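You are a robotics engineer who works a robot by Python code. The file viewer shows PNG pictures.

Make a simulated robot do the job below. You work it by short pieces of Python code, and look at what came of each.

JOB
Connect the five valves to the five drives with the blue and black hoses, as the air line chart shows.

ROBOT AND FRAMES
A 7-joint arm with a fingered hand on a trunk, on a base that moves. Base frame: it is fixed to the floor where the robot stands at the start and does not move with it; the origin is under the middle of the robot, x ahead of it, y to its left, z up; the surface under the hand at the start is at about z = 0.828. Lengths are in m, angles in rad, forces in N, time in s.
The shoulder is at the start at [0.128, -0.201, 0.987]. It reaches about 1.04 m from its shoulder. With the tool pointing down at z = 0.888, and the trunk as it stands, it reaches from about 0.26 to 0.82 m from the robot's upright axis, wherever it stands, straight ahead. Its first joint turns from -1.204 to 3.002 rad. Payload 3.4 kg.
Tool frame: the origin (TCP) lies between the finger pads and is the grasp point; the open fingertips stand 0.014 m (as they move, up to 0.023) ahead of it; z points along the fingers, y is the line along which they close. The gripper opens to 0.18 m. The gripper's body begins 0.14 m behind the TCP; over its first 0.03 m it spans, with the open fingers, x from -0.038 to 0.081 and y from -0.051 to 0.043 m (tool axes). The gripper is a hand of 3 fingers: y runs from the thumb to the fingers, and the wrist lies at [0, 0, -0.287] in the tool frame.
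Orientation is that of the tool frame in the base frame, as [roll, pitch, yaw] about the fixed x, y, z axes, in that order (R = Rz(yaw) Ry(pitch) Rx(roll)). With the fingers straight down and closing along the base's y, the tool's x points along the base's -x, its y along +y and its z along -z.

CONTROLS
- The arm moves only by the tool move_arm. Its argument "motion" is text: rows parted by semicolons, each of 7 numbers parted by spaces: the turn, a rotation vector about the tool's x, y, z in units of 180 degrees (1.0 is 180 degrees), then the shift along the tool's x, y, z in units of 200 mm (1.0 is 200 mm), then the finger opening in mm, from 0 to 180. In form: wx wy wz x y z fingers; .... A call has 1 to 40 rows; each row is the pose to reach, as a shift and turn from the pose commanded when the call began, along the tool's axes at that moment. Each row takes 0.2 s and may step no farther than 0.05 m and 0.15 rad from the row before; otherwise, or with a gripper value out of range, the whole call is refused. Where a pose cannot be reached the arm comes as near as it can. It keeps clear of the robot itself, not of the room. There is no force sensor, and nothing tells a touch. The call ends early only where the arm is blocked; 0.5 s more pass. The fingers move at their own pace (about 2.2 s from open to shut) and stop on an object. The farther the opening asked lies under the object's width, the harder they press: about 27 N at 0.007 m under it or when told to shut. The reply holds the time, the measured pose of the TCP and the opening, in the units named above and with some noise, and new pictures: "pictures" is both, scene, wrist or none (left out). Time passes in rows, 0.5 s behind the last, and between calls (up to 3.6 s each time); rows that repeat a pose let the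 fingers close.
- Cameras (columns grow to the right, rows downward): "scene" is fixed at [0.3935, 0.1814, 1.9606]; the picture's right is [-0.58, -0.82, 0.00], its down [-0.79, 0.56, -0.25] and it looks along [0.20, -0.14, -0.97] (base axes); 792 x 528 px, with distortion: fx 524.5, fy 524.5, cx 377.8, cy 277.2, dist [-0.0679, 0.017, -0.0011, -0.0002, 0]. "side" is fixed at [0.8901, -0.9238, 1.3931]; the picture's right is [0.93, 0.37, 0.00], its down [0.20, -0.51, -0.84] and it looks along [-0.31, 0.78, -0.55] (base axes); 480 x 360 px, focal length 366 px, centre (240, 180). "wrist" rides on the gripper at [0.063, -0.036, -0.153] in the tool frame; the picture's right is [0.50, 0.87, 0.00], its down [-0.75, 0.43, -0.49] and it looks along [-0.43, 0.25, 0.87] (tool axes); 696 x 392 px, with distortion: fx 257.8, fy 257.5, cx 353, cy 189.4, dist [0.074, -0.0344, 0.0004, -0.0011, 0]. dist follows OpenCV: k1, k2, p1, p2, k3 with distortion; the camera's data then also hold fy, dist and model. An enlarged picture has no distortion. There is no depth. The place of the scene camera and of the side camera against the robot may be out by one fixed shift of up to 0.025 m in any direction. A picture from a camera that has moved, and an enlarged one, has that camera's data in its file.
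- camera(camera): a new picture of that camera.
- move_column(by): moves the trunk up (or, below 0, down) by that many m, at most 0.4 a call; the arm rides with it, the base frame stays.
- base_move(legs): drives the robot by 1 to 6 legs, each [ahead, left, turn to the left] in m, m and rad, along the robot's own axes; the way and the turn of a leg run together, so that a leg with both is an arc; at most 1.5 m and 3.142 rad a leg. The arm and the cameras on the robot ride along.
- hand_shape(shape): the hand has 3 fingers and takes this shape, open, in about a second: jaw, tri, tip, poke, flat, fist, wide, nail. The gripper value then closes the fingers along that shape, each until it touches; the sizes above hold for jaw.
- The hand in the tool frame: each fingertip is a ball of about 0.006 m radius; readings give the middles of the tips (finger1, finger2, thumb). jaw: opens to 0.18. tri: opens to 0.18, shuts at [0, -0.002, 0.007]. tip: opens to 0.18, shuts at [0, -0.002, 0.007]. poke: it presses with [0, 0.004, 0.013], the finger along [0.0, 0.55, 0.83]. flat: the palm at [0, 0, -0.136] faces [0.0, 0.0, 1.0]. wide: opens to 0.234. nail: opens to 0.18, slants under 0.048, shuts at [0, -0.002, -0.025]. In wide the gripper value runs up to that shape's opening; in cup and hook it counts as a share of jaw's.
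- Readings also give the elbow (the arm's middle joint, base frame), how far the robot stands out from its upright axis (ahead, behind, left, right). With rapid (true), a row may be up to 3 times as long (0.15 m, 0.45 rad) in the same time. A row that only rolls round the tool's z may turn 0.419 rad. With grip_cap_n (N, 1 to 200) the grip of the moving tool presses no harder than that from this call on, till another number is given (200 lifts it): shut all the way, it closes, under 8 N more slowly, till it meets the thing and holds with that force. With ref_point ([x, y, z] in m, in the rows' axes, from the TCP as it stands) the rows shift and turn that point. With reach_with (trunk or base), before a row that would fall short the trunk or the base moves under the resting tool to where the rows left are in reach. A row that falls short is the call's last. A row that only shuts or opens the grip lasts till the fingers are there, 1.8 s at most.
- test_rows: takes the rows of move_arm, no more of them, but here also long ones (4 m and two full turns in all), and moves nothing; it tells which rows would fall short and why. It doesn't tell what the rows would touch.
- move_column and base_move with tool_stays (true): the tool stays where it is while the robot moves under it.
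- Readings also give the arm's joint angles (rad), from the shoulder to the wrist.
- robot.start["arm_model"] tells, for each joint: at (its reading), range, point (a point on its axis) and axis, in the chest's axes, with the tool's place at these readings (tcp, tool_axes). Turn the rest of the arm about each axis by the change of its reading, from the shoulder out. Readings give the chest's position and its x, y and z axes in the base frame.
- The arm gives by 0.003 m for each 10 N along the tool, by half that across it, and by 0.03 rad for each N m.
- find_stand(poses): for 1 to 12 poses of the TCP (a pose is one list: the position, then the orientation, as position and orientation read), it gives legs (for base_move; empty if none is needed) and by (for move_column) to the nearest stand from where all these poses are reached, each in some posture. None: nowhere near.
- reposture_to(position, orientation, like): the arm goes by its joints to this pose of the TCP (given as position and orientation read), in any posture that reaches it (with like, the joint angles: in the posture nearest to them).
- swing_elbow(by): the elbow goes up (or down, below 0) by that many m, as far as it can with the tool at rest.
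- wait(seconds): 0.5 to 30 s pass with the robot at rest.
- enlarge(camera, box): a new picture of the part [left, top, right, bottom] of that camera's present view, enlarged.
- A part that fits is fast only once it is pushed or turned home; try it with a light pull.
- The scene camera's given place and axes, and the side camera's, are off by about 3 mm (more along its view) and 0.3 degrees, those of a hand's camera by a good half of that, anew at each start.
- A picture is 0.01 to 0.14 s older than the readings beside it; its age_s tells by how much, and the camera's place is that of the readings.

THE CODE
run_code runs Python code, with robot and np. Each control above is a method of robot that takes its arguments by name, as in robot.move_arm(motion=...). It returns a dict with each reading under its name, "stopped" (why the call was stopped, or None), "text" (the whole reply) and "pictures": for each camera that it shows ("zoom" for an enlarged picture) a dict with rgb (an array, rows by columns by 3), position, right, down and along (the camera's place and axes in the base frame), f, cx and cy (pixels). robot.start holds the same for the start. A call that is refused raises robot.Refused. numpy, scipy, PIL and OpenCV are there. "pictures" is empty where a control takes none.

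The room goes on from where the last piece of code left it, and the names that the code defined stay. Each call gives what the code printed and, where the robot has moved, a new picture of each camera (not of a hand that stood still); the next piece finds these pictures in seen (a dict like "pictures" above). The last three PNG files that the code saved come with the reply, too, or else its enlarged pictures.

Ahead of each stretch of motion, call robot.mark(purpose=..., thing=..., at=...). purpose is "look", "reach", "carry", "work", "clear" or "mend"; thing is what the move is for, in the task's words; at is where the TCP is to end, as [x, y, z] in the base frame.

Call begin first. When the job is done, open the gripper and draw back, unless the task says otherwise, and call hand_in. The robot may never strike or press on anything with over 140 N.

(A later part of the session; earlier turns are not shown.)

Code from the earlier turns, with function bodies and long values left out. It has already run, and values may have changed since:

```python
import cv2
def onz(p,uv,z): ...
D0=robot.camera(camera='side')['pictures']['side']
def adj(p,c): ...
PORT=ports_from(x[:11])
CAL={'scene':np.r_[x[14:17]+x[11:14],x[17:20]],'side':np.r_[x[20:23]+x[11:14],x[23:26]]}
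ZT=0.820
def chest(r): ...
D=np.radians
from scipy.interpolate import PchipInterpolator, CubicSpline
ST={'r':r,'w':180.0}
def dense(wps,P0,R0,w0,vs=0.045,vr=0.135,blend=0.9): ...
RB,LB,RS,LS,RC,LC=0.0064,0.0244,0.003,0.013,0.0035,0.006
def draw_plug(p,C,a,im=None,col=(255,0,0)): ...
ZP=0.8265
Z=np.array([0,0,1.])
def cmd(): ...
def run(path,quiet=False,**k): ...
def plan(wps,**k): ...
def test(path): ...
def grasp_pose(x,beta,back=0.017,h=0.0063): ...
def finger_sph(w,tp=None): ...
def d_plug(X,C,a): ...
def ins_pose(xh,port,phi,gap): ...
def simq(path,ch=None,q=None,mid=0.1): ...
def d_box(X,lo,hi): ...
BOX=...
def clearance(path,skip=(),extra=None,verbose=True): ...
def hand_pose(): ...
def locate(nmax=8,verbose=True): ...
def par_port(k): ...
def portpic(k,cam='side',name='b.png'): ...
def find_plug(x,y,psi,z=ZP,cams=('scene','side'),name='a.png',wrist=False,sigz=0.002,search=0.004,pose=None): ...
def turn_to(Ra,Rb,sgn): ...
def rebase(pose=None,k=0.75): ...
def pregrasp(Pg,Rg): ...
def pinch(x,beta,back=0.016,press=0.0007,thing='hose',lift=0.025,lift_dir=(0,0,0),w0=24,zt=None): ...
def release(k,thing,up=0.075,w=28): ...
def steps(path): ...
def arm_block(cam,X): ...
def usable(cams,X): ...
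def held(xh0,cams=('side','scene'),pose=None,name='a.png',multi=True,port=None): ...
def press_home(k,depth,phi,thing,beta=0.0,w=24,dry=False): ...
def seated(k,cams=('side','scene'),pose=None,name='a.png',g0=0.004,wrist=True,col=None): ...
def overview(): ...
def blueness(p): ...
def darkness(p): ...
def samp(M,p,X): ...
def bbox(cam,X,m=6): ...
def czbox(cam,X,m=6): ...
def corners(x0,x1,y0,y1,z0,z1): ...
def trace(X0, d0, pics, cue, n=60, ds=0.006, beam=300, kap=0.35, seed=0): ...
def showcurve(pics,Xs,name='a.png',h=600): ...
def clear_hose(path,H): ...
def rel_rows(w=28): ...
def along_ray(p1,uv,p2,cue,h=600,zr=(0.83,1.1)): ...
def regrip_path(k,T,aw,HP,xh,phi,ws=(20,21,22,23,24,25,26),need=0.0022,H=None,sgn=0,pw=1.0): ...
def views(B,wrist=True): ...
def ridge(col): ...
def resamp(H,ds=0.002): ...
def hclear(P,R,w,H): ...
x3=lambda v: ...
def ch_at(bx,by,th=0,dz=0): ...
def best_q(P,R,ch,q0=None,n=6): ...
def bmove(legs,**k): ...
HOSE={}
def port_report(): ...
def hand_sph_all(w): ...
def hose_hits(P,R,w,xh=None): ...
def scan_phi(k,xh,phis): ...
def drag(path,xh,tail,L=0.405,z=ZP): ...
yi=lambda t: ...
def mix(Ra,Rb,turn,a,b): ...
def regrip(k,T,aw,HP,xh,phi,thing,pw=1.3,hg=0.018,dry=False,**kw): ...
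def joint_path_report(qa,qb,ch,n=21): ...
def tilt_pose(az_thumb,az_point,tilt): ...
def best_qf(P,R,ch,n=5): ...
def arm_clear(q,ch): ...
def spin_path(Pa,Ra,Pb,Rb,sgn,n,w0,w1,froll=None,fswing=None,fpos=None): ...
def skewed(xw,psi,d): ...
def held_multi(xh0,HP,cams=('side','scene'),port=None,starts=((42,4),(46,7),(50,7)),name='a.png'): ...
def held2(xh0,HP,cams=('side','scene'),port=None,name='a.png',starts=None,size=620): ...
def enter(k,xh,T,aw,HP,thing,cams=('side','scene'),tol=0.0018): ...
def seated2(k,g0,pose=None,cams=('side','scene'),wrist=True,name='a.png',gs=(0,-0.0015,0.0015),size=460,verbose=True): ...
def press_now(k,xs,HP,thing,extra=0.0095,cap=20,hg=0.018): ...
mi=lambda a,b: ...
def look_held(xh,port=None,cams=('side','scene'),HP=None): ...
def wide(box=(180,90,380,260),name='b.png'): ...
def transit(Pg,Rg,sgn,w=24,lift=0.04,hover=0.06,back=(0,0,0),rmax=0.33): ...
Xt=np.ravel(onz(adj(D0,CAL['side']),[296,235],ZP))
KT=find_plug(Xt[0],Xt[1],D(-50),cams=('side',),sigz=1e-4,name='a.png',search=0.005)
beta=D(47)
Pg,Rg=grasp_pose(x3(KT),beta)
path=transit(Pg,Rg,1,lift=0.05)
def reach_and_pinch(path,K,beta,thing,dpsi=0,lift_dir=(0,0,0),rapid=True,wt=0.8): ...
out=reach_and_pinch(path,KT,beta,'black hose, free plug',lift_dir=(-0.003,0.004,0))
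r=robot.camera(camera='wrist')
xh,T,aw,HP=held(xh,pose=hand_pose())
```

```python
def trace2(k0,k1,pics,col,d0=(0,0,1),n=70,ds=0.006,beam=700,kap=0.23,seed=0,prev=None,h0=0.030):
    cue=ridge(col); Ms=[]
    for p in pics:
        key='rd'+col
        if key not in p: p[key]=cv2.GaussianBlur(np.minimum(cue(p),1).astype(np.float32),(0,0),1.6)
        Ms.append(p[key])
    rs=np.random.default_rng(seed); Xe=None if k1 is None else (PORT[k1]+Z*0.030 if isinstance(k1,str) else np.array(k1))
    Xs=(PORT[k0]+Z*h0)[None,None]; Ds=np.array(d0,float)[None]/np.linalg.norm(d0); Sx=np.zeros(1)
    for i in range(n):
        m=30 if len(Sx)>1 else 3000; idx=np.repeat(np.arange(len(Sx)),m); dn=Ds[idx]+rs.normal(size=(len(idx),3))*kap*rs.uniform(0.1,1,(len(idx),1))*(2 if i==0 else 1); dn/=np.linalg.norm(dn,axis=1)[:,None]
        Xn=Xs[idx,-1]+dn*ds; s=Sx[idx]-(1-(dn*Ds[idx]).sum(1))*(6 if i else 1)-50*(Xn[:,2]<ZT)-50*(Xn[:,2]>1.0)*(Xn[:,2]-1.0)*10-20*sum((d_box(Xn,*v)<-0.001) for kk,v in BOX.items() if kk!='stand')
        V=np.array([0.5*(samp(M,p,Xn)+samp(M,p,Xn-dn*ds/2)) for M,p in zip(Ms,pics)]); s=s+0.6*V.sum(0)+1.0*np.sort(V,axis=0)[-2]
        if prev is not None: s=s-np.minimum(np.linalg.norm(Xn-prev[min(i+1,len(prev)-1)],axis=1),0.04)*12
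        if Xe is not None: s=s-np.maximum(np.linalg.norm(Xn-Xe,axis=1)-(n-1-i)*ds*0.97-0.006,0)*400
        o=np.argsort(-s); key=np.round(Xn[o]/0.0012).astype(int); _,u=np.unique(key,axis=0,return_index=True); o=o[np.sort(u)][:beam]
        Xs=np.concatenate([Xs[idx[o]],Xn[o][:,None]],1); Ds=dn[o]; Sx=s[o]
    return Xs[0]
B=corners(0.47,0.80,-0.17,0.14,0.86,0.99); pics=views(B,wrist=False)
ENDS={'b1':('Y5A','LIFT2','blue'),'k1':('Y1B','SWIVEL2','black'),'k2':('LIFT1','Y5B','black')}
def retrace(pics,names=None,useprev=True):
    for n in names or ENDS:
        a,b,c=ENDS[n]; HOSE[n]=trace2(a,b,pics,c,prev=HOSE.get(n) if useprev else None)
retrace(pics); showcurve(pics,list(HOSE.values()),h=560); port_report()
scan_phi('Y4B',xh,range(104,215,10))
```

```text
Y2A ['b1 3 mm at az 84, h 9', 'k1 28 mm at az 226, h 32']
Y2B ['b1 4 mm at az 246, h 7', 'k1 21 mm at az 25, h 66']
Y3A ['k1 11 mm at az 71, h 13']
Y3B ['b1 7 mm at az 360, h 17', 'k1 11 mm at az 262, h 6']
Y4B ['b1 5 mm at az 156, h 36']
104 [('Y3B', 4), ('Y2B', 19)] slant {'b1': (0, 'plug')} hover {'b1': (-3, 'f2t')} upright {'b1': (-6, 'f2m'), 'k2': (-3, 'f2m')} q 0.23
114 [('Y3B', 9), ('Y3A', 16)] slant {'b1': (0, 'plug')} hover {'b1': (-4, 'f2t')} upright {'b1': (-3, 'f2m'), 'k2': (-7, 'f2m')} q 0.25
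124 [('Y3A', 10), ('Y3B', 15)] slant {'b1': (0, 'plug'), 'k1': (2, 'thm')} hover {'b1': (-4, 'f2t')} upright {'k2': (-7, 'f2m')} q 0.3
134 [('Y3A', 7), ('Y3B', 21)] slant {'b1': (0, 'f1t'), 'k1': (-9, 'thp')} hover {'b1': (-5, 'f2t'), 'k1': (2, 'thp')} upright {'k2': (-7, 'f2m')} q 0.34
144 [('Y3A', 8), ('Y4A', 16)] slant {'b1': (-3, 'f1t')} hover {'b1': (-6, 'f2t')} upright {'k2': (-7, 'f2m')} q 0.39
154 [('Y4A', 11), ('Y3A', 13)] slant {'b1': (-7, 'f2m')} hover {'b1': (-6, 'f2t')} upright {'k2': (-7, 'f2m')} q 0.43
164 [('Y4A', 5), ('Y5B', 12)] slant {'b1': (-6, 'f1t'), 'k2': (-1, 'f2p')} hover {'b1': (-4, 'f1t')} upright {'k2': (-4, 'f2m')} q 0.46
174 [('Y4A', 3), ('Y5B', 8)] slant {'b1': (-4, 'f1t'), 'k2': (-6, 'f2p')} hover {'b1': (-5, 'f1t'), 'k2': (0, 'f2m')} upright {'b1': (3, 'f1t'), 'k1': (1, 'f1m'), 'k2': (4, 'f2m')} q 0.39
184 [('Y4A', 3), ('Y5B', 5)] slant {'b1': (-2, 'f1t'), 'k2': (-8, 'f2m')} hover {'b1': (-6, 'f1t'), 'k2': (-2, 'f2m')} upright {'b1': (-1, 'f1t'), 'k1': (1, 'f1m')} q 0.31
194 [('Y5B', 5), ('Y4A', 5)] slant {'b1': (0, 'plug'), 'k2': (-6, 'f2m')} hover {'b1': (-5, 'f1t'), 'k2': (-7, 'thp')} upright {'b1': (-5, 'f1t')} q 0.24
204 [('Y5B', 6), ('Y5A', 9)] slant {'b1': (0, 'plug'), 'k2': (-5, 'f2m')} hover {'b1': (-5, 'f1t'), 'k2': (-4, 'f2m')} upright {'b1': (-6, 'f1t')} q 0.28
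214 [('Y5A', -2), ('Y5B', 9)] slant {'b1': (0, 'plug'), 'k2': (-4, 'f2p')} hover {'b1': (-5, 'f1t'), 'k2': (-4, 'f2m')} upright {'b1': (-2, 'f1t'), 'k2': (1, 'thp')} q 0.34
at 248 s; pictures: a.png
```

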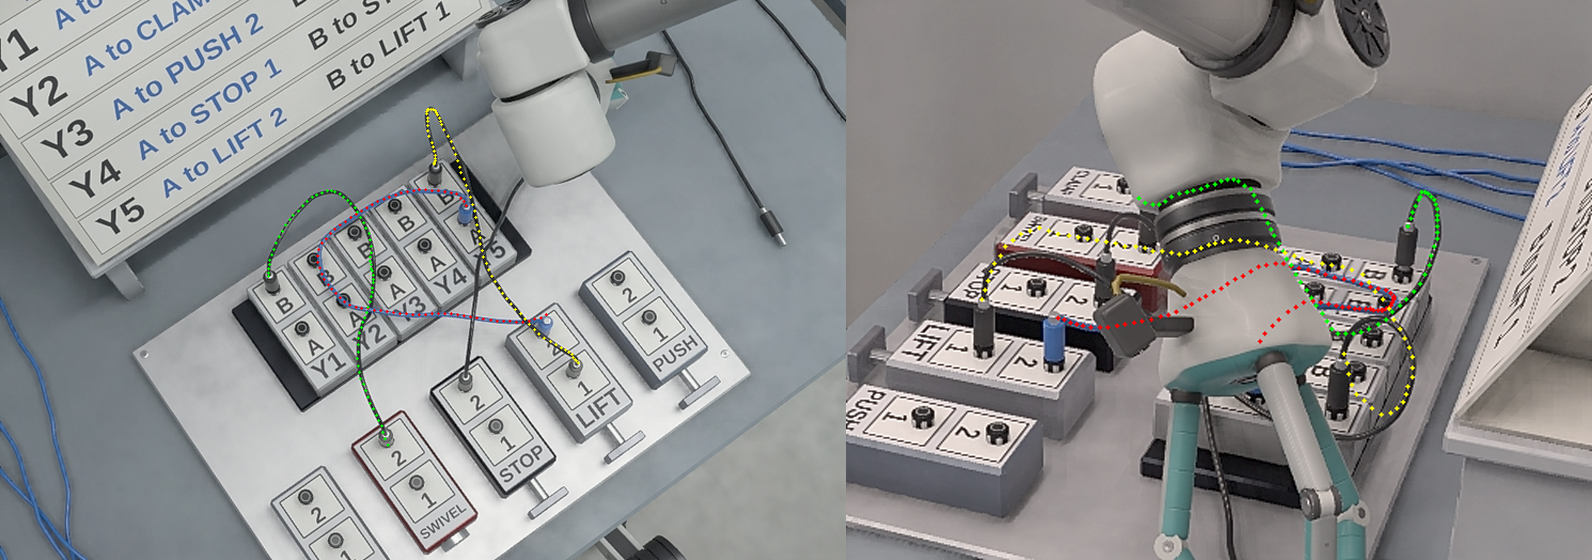

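```python
def poly(pts,n=71):
    pts=np.array(pts); s=np.r_[0,np.cumsum(np.linalg.norm(np.diff(pts,axis=0),axis=1))]; return CubicSpline(s,pts)(np.linspace(0,s[-1],n))
HOSE['k1']=poly([[0.7211,0.0895,0.9124],[0.7313,0.0729,0.9412],[0.7456,0.0406,0.9453],[0.7511,0.0076,0.9347],[0.74,-0.0107,0.9075],[0.7143,-0.0104,0.8827],[0.6836,0.0023,0.8735],[0.6557,0.0227,0.8828],[0.6376,0.0439,0.905],[0.616,0.0595,0.929],[0.5861,0.0763,0.9387],[0.555,0.084,0.9243],[0.545,0.085,0.90]])
HOSE['k2']=poly([[0.4983,-0.0912,0.9004],[0.512,-0.088,0.935],[0.56,-0.092,0.938],[0.62,-0.105,0.905],[0.68,-0.125,0.882],[0.74,-0.135,0.88],[0.772,-0.125,0.905],[0.752,-0.105,0.935],[0.7215,-0.0947,0.9084]])
k='Y4B'; scan_phi(k,xh,range(116,157,8))
phi=D(146); Pc,Rc=cmd(); Pi,Ri=ins_pose(xh,PORT[k],phi,0.005); turn=turn_to(Rc,Ri,1); mi=lambda a,b:mix(Rc,Ri,turn,a,b); print(np.degrees(turn)); u=np.array([np.cos(D(150)),np.sin(D(150)),0])
wps=[(np.array([0.745,-0.29,0.925]),mi(0.03,0.12),9),(np.array([0.725,-0.22,0.995]),mi(0.15,0.45),9),(np.array([0.70,-0.115,1.02]),mi(0.6,0.83),9),(Pi+u*0.026+Z*0.075,Ri,9),(Pi+u*0.026+Z*0.01,Ri,9,0.7),(Pi+u*0.012,Ri,9,0.35),(Pi,Ri,9,0.3)]
path=plan(wps,blend=0.5,vr=0.2); clearance(path,skip=(k,)); t=test(path+[(Pi-Z*0.02,Ri,9)]); print(steps(path).max(0)); print([hose_hits(*p,xh) for p in path[-12:]]); print(simq(path)[::5])
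```

```text
116 [('Y3B', 10), ('Y3A', 15)] slant {'b1': (0, 'plug')} hover {'b1': (-4, 'f2t')} upright {'b1': (-1, 'f2m')} q 0.28
124 [('Y3A', 10), ('Y3B', 15)] slant {'b1': (0, 'plug')} hover {'b1': (-4, 'f2t')} upright {} q 0.3
132 [('Y3A', 7), ('Y3B', 20)] slant {'b1': (0, 'plug')} hover {'b1': (-5, 'f2t')} upright {} q 0.34
140 [('Y3A', 7), ('Y4A', 19)] slant {'b1': (-2, 'f1t')} hover {'b1': (-5, 'f2t')} upright {'k2': (3, 'f2m')} q 0.37
148 [('Y3A', 9), ('Y4A', 14)] slant {'b1': (-5, 'f2m')} hover {'b1': (-7, 'f2t')} upright {'k2': (-2, 'f2m')} q 0.43
156 [('Y4A', 9), ('Y3A', 14)] slant {'b1': (-7, 'f2m')} hover {'b1': (-6, 'f2t')} upright {'k2': (-5, 'f2m')} q 0.43
196.88308798592715
clear mm: [('valves', np.float64(24.6), 24), ('Y3A', np.float64(24.6), 23), ('Y5B', np.float64(25.6), 24), ('Y4A', np.float64(26.4), 23), ('Y5A', np.float64(30.7), 23)]
26 rows: every row is in reach

[0.0304 0.2    0.1562]
[{}, {}, {}, {}, {}, {}, {}, {}, {}, {}, {'b1': (-7, 'plug')}, {'b1': (-6, 'f2t')}]
[[ 1.7031  0.7615 -2.0608  1.8902 -2.3165  1.4834  2.1046  0.      0.5082 -0.446   1.275 ]
 [ 1.6229  1.2421 -1.6771  2.0972 -2.0475  1.0714  0.818   0.      0.3653 -0.5557  1.2591]
 [ 1.6083  1.0559 -1.5344  1.8398 -1.5633  1.306  -0.3086  0.      0.428  -0.5206  1.2621]
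 [ 1.8398  0.5925 -1.7694  1.6907 -1.5352  1.6033 -0.8765  0.      0.5383 -0.3895  1.3332]
 [ 1.9248  0.0771 -2.0576  1.8778 -1.9228  1.6247 -0.7288  0.      0.5788 -0.2019  1.3684]]
at 248 s; pictures: scene, wrist, side
```

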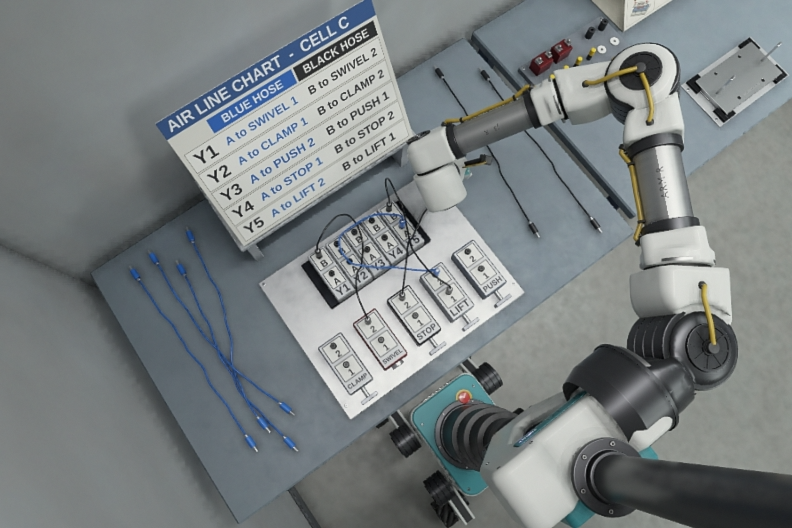

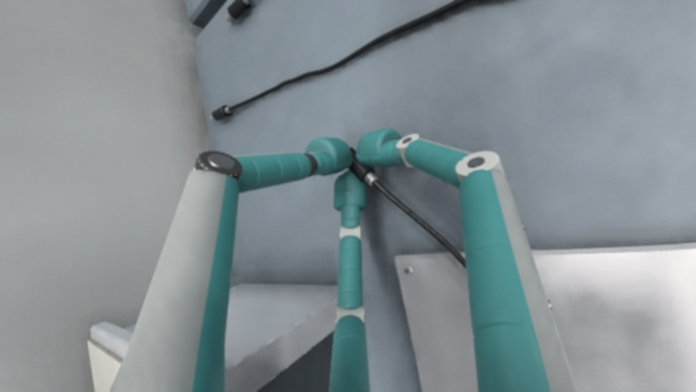

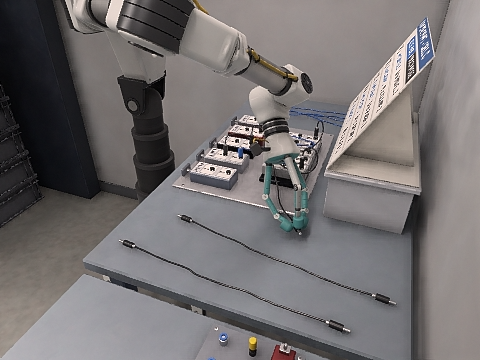

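```python
phi=D(127); Pi,Ri=ins_pose(xh,PORT[k],phi,0.0055); turn=turn_to(Rc,Ri,1); mi=lambda a,b:mix(Rc,Ri,turn,a,b); u=np.array([np.cos(D(140)),np.sin(D(140)),0])
wps=[(np.array([0.745,-0.29,0.925]),mi(0.03,0.12),9),(np.array([0.722,-0.22,0.995]),mi(0.13,0.48),9),(np.array([0.697,-0.115,1.02]),mi(0.55,0.86),9),(Pi+u*0.028+Z*0.075,Ri,9),(Pi+u*0.028+Z*0.008,Ri,9,0.7),(Pi+u*0.014,Ri,9,0.3),(Pi,Ri,9,0.25)]
path=plan(wps,blend=0.5,vr=0.19); clearance(path,skip=(k,)); t=test(path+[(Pi-Z*0.02,Ri,9)]); print([hose_hits(*p,xh) for p in path[-9:]]); print(min(arm_clear(q[:7],chest(ST['r'])) for q in simq(path)))
if 'every row' in t:
    robot.mark(purpose='carry',thing='black hose plug to Y4 B',at=list(map(float,Pi)))
    r=run(path,rapid=True); xh,T,aw,HP=look_held(xh); print((T-PORT[k])*1000); wide((225,95,345,200))
```

```text
clear mm: [('Y3A', np.float64(24.5), 23), ('valves', np.float64(25.1), 24), ('Y3B', np.float64(28.6), 24), ('Y5B', np.float64(30.0), 24), ('Y4A', np.float64(30.8), 22)]
26 rows: every row is in reach

[{}, {}, {}, {}, {}, {}, {'b1': (2, 'f1t')}, {'b1': (-6, 'plug')}, {'b1': (-3, 'plug')}]
0.12
t 253.8 pos [0.7129, -0.0405, 0.9125] ori [2.352, 0.014, 0.632] w 0.0082 stopped None
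 tips [[0.0101, 0.0036, 0.0073], [-0.0096, 0.0034, 0.0072], [-0.0006, -0.0068, 0.0068]] 
 q [1.868, -0.075, -2.236, 1.559, -1.731, 1.553, -0.6] elbow [0.5833, -0.1422, 1.3481] chest [0.1899, -0.0009, 1.2664]
 err mm [-1.6  0.3 -0.8] cam [-0.7  0.6 -1.5] rad [-0.0012 -0.0023  0.0014]
rings [('Y2A', [0.6, 1.5]), ('Y3B', [0.4, 1.5])] 
 corr [-0.5 -1.2  0.4] [0.0001 0.0003 0.0007] res 0.2
in hand M [1.2 6.3 8. ] beta 44.2 side 1.2 back 15.6 shift [-0.1 -0.1  1.2] ['side'] [(29, 25), (64, 46)] 
 tip [ 0.7207 -0.0497  0.8825] axis [ 0.0168 -0.0106 -0.9998]
70 [0.8 7.1 8.5] beta 47.1 side 1.8 back 16.1 [ 0.  -0.   0.4] [(27, 24), (65, 51)] [ 0.7201 -0.049   0.8824] [-0.006  0.037 -0.999]
67 [0.9 6.9 8.4] beta 46.2 side 1.4 back 16.1 [ 0.  -0.1  0.5] [(28, 26), (66, 47)] [ 0.7202 -0.0494  0.8824] [-0.002  0.02  -1.   ]
65 [0.9 7.  8.4] beta 46.4 side 1.5 back 16.1 [ 0.  -0.1  0.5] [(27, 23), (65, 48)] [ 0.7202 -0.0493  0.8824] [-0.003  0.024 -1.   ]
[-1.2927 -0.359   4.0122]
at 255 s; pictures: scene, wrist, side, a.png, b.png
```

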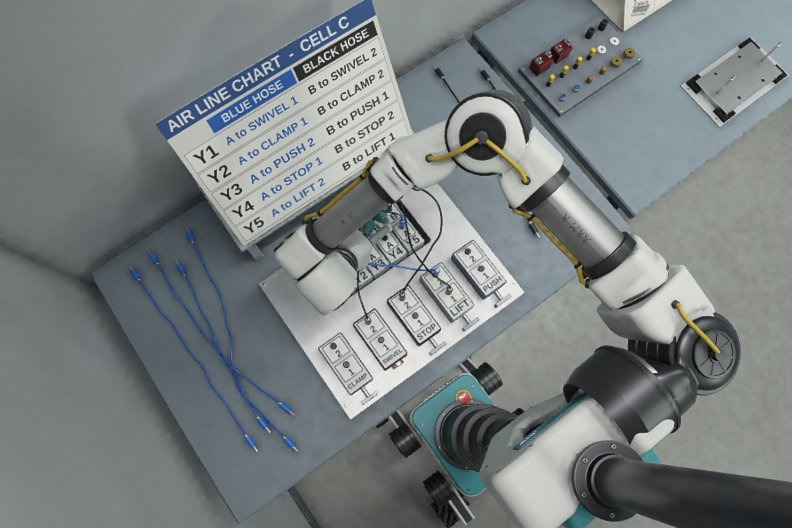

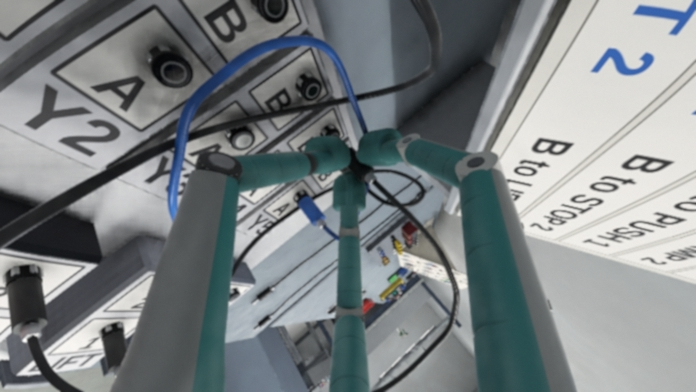

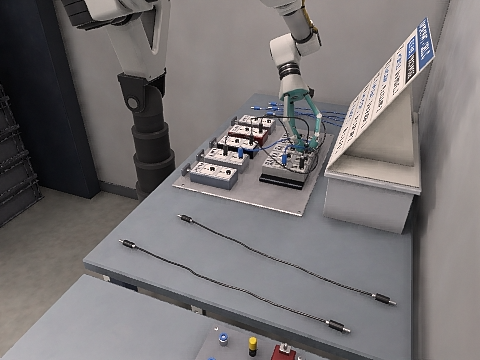

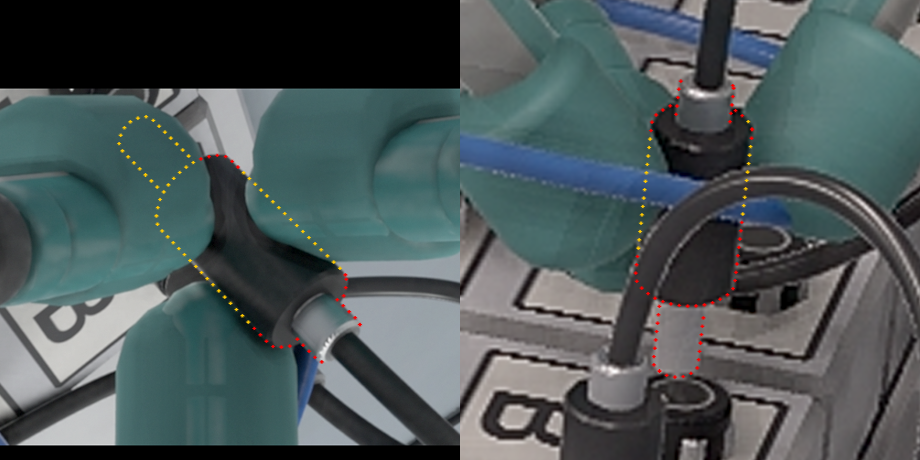

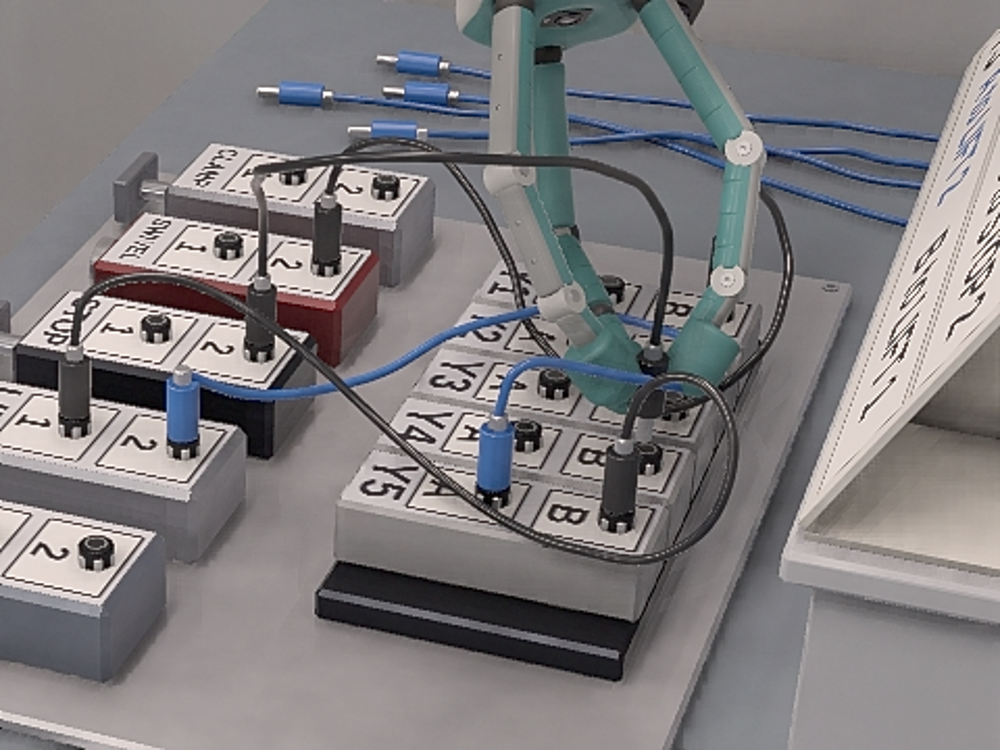

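```python
T=np.array([0.7203,-0.0493,0.8824]); aw=np.array([0,0.02,-1.]); xh[3]=D(46)
ok,xh,T,aw,HP=enter(k,xh,T,aw,HP,'black hose plug into Y4 B',cams=('side',)); print(ok); wide((255,105,335,180),name='c.png')
```

```text
t 256.4 pos [0.7135, -0.0391, 0.8986] ori [2.352, 0.014, 0.632] w 0.0099 stopped None
 tips [[0.0108, 0.0064, 0.0083], [-0.0114, 0.0075, 0.0085], [0.0008, -0.0105, 0.0071]] 
 q [1.838, -0.089, -2.248, 1.538, -1.747, 1.545, -0.592] elbow [0.5811, -0.1379, 1.3396] chest [0.1896, -0.0007, 1.2664]
 err mm [-1.4  0.1 -0.8] cam [-1.8  0.6 -2.3] rad [-0.0012 -0.0023  0.0014]
rings [('Y2B', [0.1, 1.2]), ('Y3B', [0.1, 1.3]), ('Y4A', [0.1, 1.8])] 
 corr [-0.1 -1.   0.4] [-0.0005  0.0004  0.0013] res 0.5
in hand M [ 1.1 11.2  8.8] beta 52.2 side 2.0 back 11.9 shift [-0.1 -0.4  0.7] ['side'] [(57, 49), (57, 44)] 
 tip [ 0.7213 -0.0481  0.875 ] axis [-0.0555  0.1095 -0.9924]
46 [1.6 9.2 8.7] beta 50.6 side 0.6 back 14.2 [0.3 0.2 0. ] [(47, 24), (48, 33)] [ 0.7208 -0.0472  0.8716] [-0.058  0.072 -0.996]
40 [1.4 9.8 8.9] beta 52.1 side 1.0 back 14.0 [0.2 0.1 0.1] [(49, 22), (49, 31)] [ 0.7206 -0.0471  0.8722] [-0.067  0.098 -0.993]
35 [0.9 9.5 8.7] beta 41.6 side 2.7 back 13.8 [-0.5 -0.1 -0.2] [(50, 22), (53, 29)] [ 0.7232 -0.0506  0.8723] [ 0.064 -0.032 -0.997]
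after push [-0.6776  1.4755 -6.8052] off [-1.4576 -0.6912 -1.0412]
True
at 257 s; pictures: scene, wrist, side, b.png, c.png
```

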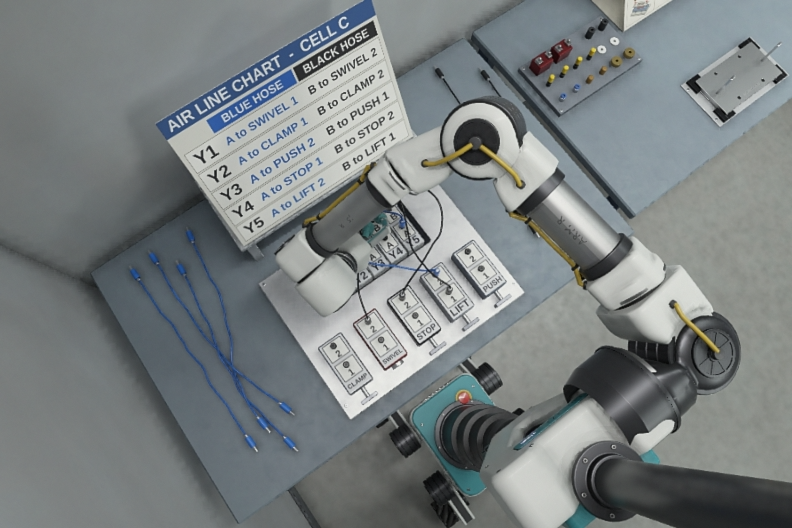

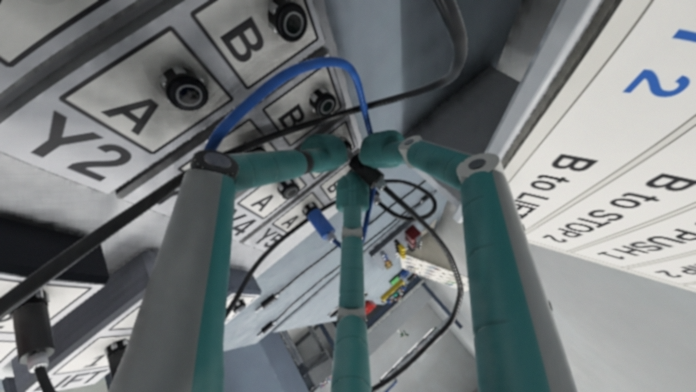

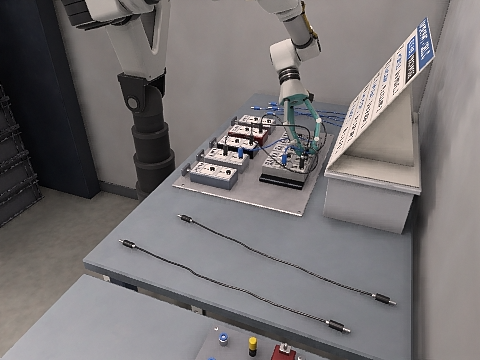

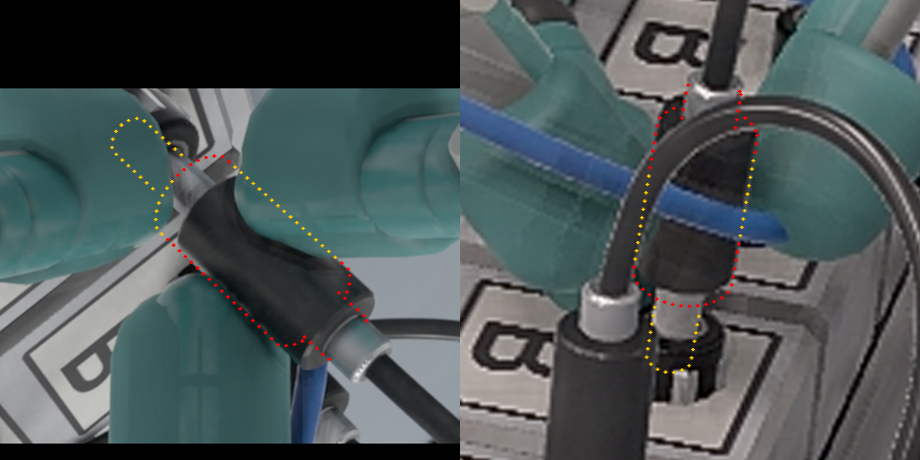

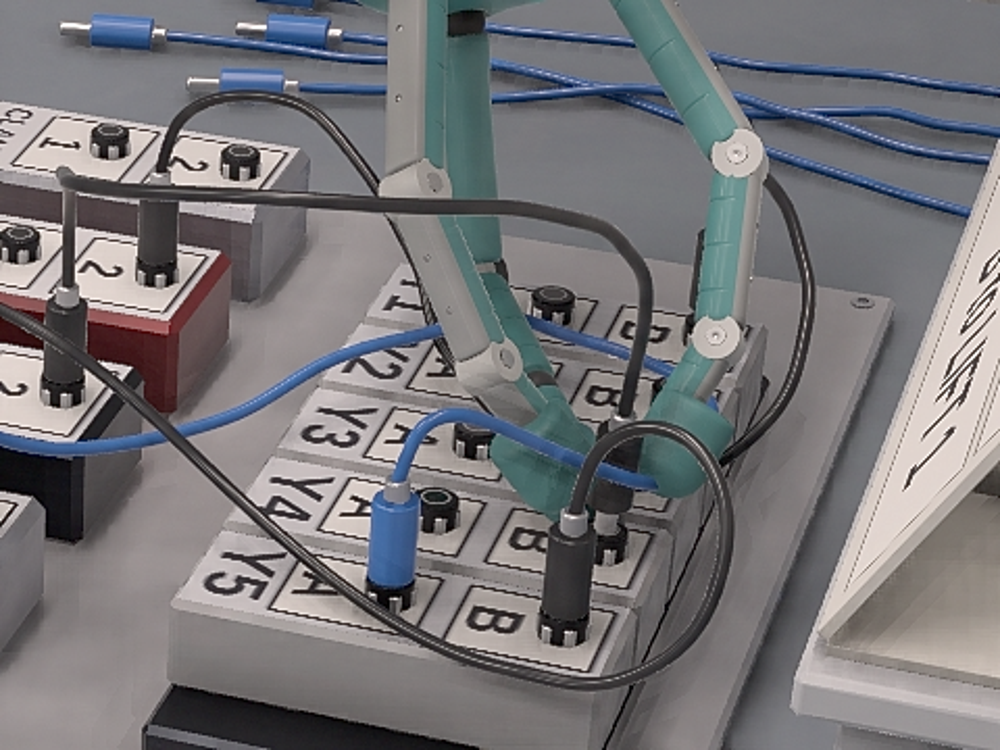

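```python
xh=np.array([0.0011,0.0112,0.0088,D(52.2),D(2),0.0119]); T=np.array([0.7213,-0.0481,0.875]); aw=np.array([-0.0555,0.1095,-0.9924])
dP,dR=ST['free_off']; old=cmd(); ST['cmd']=(old[0]+dP,dR@old[1])
path=regrip_path(k,T,aw,HP,xh,D(127),pw=1.0,hg=0.015,ws=(21.5,),late=True); lean=-np.r_[aw[:2],0]*0.02; n=len(path)
path=[(p[0]+lean*min(1,2*i/(n-1))*0.8,p[1],p[2]) for i,p in enumerate(path)]
Cw=T-aw*LS; print([round(float((d_plug(finger_sph(21.5)[0]@p[1].T+p[0],Cw,aw)-finger_sph(21.5)[1]).min()*1000),1) for p in path])
clearance(path,skip=(k,)); t=test(path)
if 'every row' in t:
    robot.mark(purpose='work',thing='black hose plug in Y4 B: regrip to press it home',at=list(map(float,path[-1][0])))
    r=run(path); HP2=locate(); print((HP2[0]-path[-1][0])*1000)
    xs,im=seated2(k,0.0095,pose=HP2,cams=('side',)); wide((255,105,335,180),name='c.png')
```

```text
w 21.5 plug clear [0.9 1.1 1.4 1.7 2.4 3.3 4.3]
[1.5, 1.4, 1.4, 1.6, 2.2, 2.9, 3.8]
clear mm: [('valves', np.float64(5.6), 0), ('Y5B', np.float64(8.2), 6), ('Y3A', np.float64(8.5), 0), ('stand', np.float64(14.6), 6), ('Y3B', np.float64(17.4), 0)]
7 rows: every row is in reach

t 258.8 pos [0.7226, -0.0509, 0.9085] ori [-3.139, 0.002, 0.64] w 0.0218 stopped None
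 tips [[0.0153, 0.0076, 0.0069], [-0.0154, 0.0083, 0.0075], [0.0003, -0.0169, 0.0071]] 
 q [1.759, 0.469, -1.997, 1.51, -1.395, 1.236, -1.225] elbow [0.5624, -0.3489, 1.3092] chest [0.1912, -0.0049, 1.2654]
 err mm [ 0.3 -0.5 -1.3] cam [ 2.2  0.3 -0.6] rad [ 0.0009  0.0032 -0.0058]
rings [('Y3A', [0.5, 0.4]), ('Y2A', [0.6, 0.2]), ('STOP1', [0.5, 0.6]), ('PUSH2', [0.2, 0.8])] 
 corr [-0.2 -0.2  0.4] [ 0.0004 -0.0008  0.0016] res 0.4
[ 0.5778 -0.2017 -0.5199]
Y4B gap mm 8.2 tilt [-0.05   0.026] off [0.  0.3] ['side'] [(57, 36), (57, 23)] others [(42, np.float64(8.2)), (37, np.float64(10.9)), (34, np.float64(8.4)), (33, np.float64(11.3))]
at 259 s; pictures: scene, wrist, side, a.png, c.png
```

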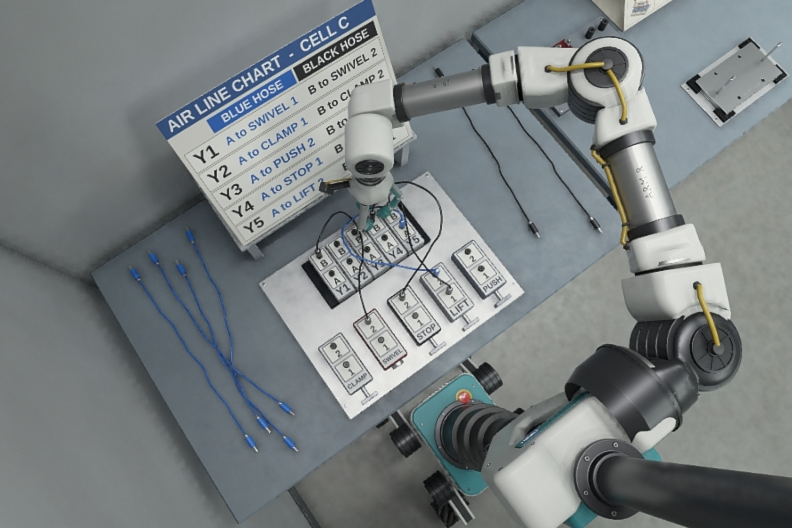

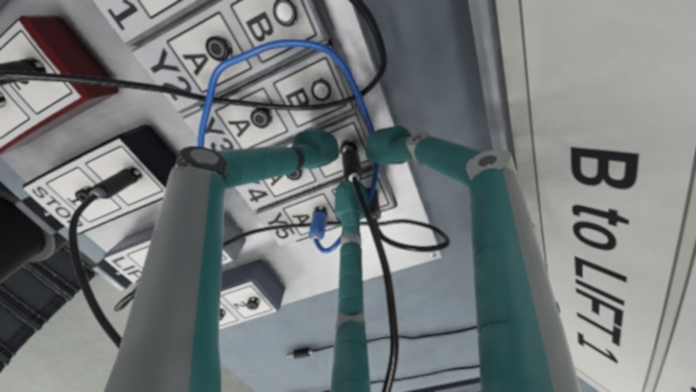

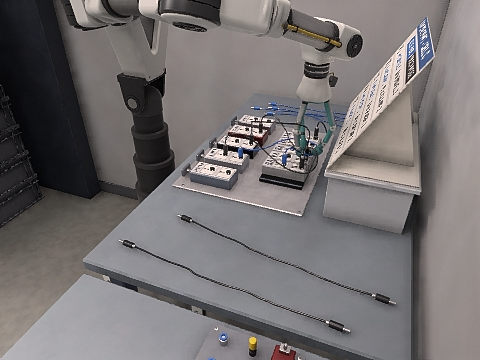

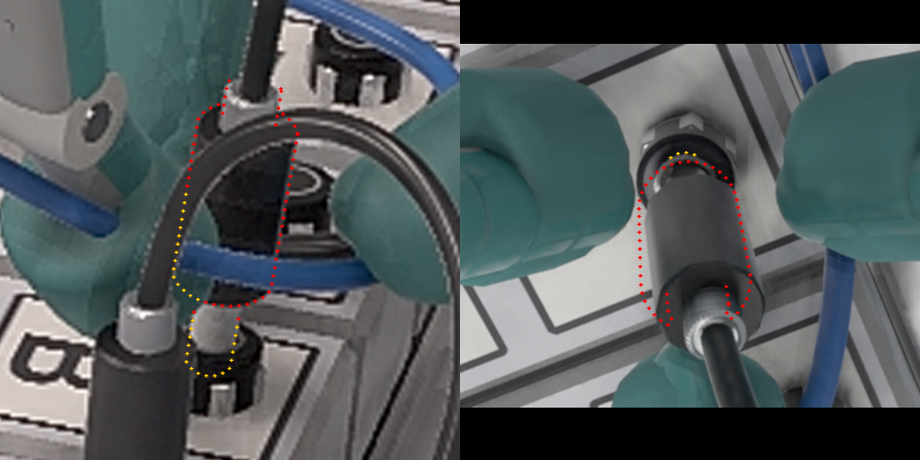

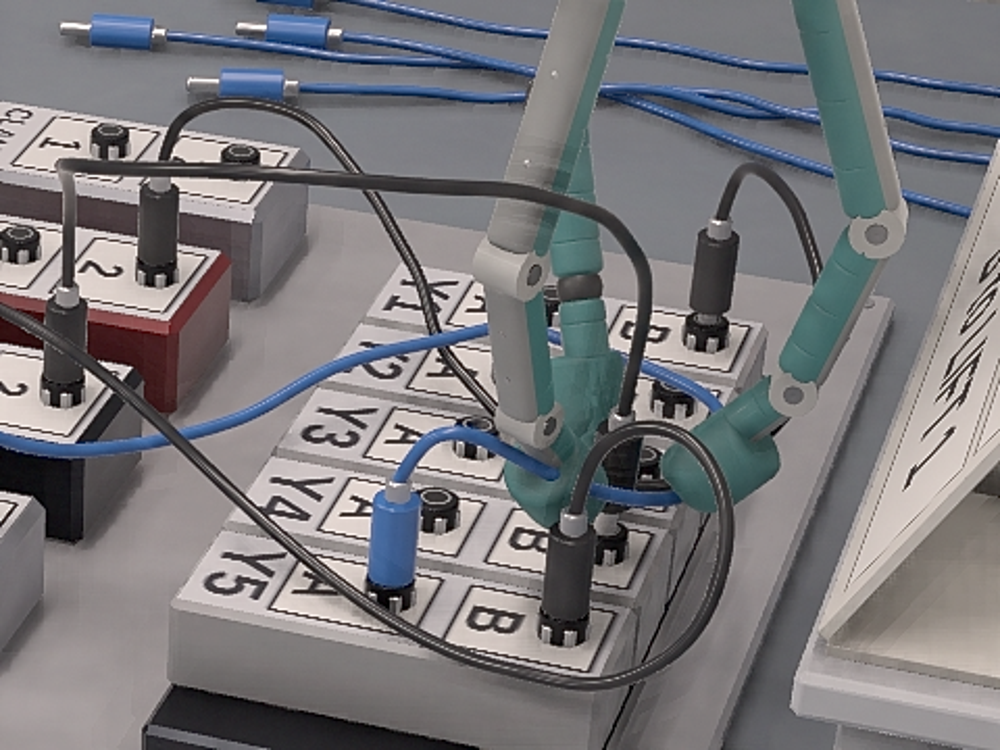

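```python
import inspect
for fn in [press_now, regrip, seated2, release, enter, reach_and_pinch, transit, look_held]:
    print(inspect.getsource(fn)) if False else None
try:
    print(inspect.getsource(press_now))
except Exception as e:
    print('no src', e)
print(k, HP2, xs)
r=robot.camera(camera='wrist')
from PIL import Image
Image.fromarray(r['pictures']['wrist']['rgb']).resize((1392,784)).save('w_now.png')
portpic('Y4B')
```

```text
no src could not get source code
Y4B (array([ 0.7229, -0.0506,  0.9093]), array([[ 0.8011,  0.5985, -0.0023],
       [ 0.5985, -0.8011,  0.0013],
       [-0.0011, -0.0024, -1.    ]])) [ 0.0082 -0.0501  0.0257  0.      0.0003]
at 259 s; pictures: w_now.png, b.png
```

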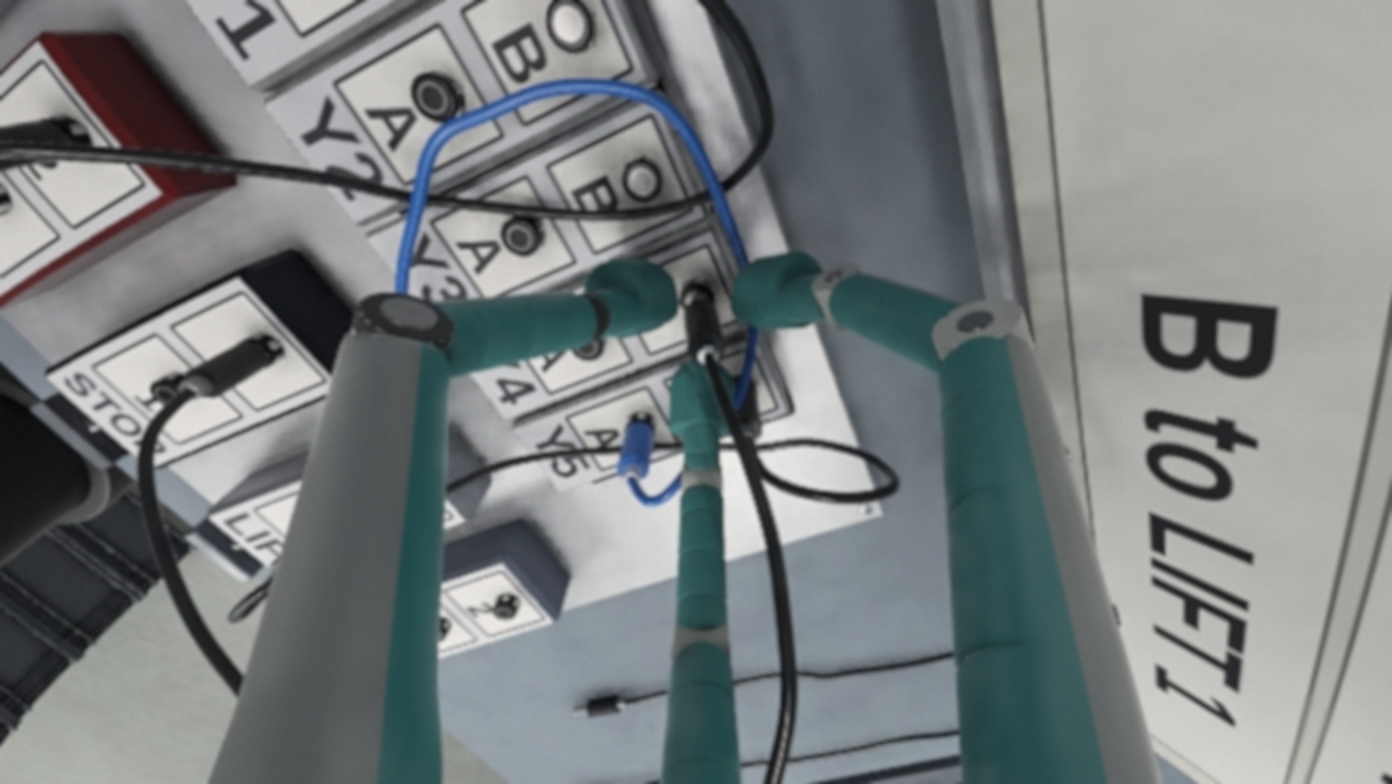

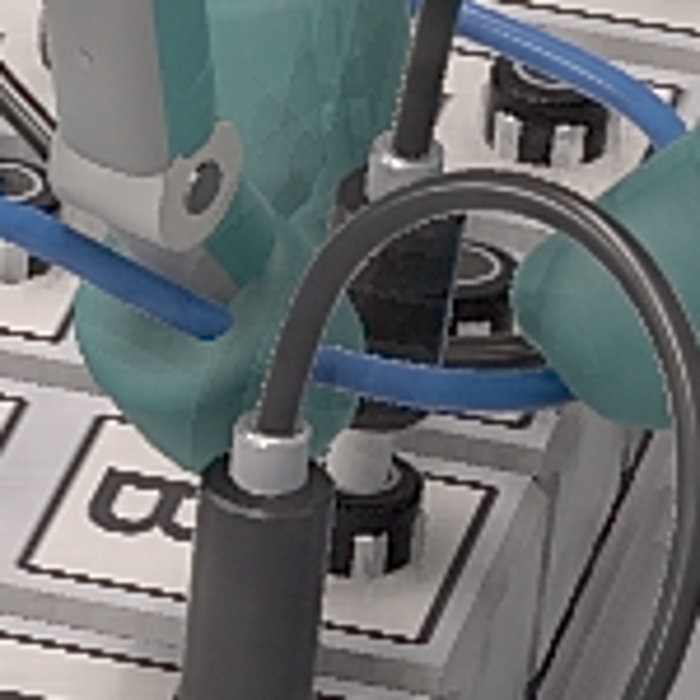

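```python
Pp=np.array(PORT['Y4B']); print(Pp)
g=par_port('Y4B')
print(g(np.array([0.0098,-0.07,0.10,0,0])))
xs2,im=seated2('Y4B',0.0098,pose=HP2,gs=(0,-0.001,0.001))
print(xs2)
import dis
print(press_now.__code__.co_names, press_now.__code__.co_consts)
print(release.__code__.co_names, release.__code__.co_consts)
```

```text
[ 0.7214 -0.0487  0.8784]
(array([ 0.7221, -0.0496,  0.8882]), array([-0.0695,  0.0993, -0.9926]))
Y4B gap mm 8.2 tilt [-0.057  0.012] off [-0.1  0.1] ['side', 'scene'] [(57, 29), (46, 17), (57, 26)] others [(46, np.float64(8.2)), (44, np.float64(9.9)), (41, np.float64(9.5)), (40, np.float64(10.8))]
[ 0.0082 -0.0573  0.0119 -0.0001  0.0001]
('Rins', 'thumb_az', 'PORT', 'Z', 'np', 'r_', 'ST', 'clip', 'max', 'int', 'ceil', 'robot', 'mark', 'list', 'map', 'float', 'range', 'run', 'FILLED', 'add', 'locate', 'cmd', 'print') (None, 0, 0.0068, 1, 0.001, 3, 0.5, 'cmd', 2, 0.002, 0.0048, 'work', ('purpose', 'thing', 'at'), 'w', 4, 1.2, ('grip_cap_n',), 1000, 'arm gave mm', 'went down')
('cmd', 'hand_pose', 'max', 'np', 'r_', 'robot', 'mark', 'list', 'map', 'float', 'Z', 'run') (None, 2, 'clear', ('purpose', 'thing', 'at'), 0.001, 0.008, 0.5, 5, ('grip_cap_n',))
at 259 s; pictures: a.png
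```

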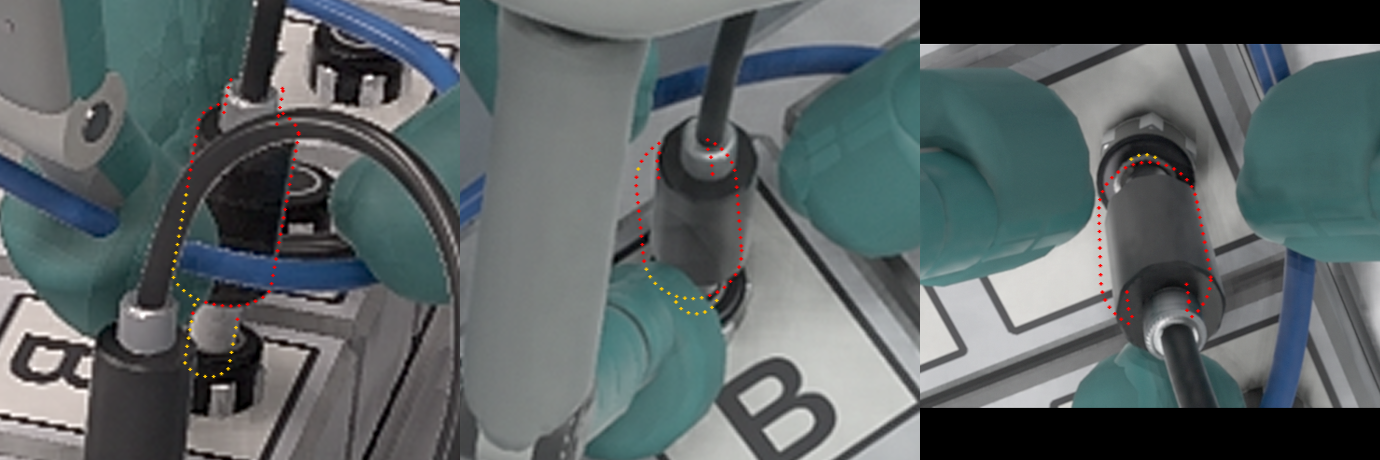

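```python
def show_guess(k,x,pose,name='a.png',cams=('side','scene')):
    C,a=par_port(k)(np.array(x,float))
    B=corners(C[0]-0.02,C[0]+0.02,C[1]-0.02,C[1]+0.02,C[2]-0.015,C[2]+0.035)
    V=views(B,wrist=True)
    return V,C,a
V,C,a=show_guess('Y4B',[0.0098,-0.07,0.10,0,0],HP2)
print(type(V), V.keys() if hasattr(V,'keys') else len(V))
```

```text
<class 'list'> 3
at 259 s; pictures: 1225_zoom.png, 1226_zoom.png, 1227_zoom.png
```

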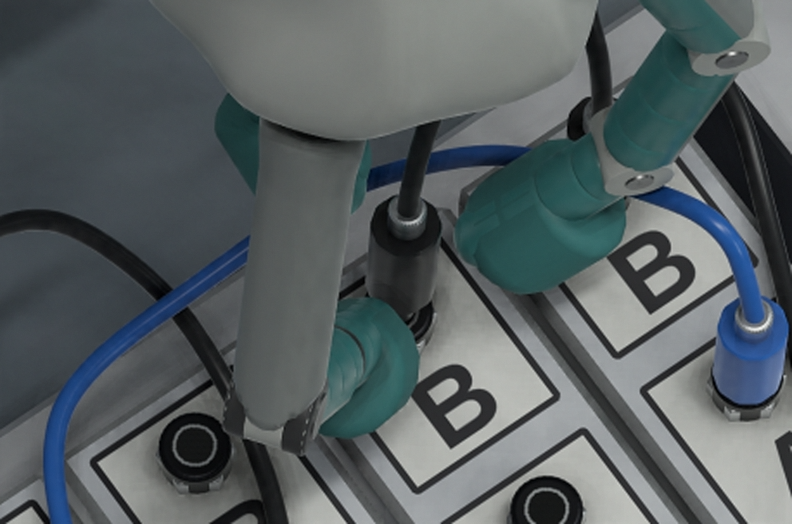

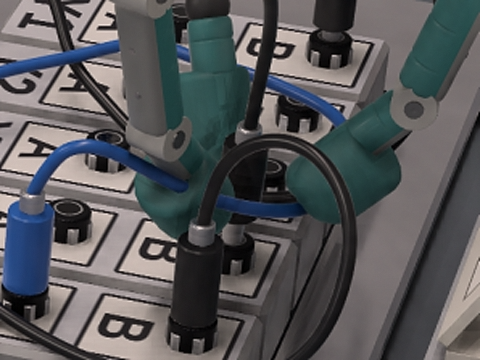

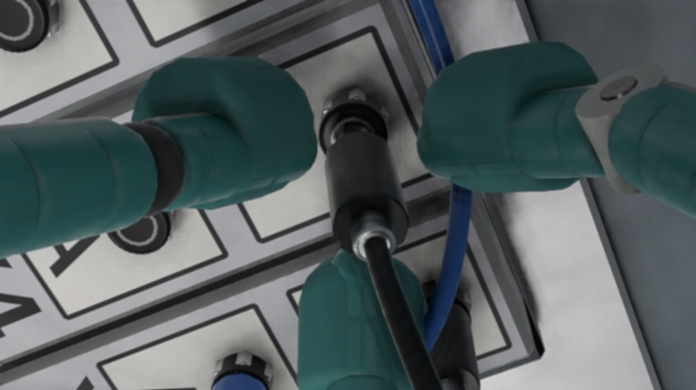

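```python
ims=[]
for p in V:
    im=draw_plug(p,C,a)
    ims.append(im)
print([type(i) for i in ims])
def hcat(ims,name,h=460):
    out=[]
    for i in ims:
        if not isinstance(i,Image.Image): i=Image.fromarray(i)
        out.append(i.resize((int(i.width*h/i.height),h)))
    W=sum(o.width for o in out); M=Image.new('RGB',(W,h)); x=0
    for o in out: M.paste(o,(x,0)); x+=o.width
    M.save(name)
hcat(ims,'a.png')
```

```text
[<class 'numpy.ndarray'>, <class 'numpy.ndarray'>, <class 'numpy.ndarray'>]
at 259 s; pictures: none, as the robot has not moved
```

View a.png

```text
The path a.png is not an absolute path, it should start with `/`. Maybe you meant /a.png?
```

```python
import os
print(os.getcwd())
hcat(ims,'g1.png')
```

```text
/workdir/runs/start0
at 259 s; pictures: none, as the robot has not moved
```

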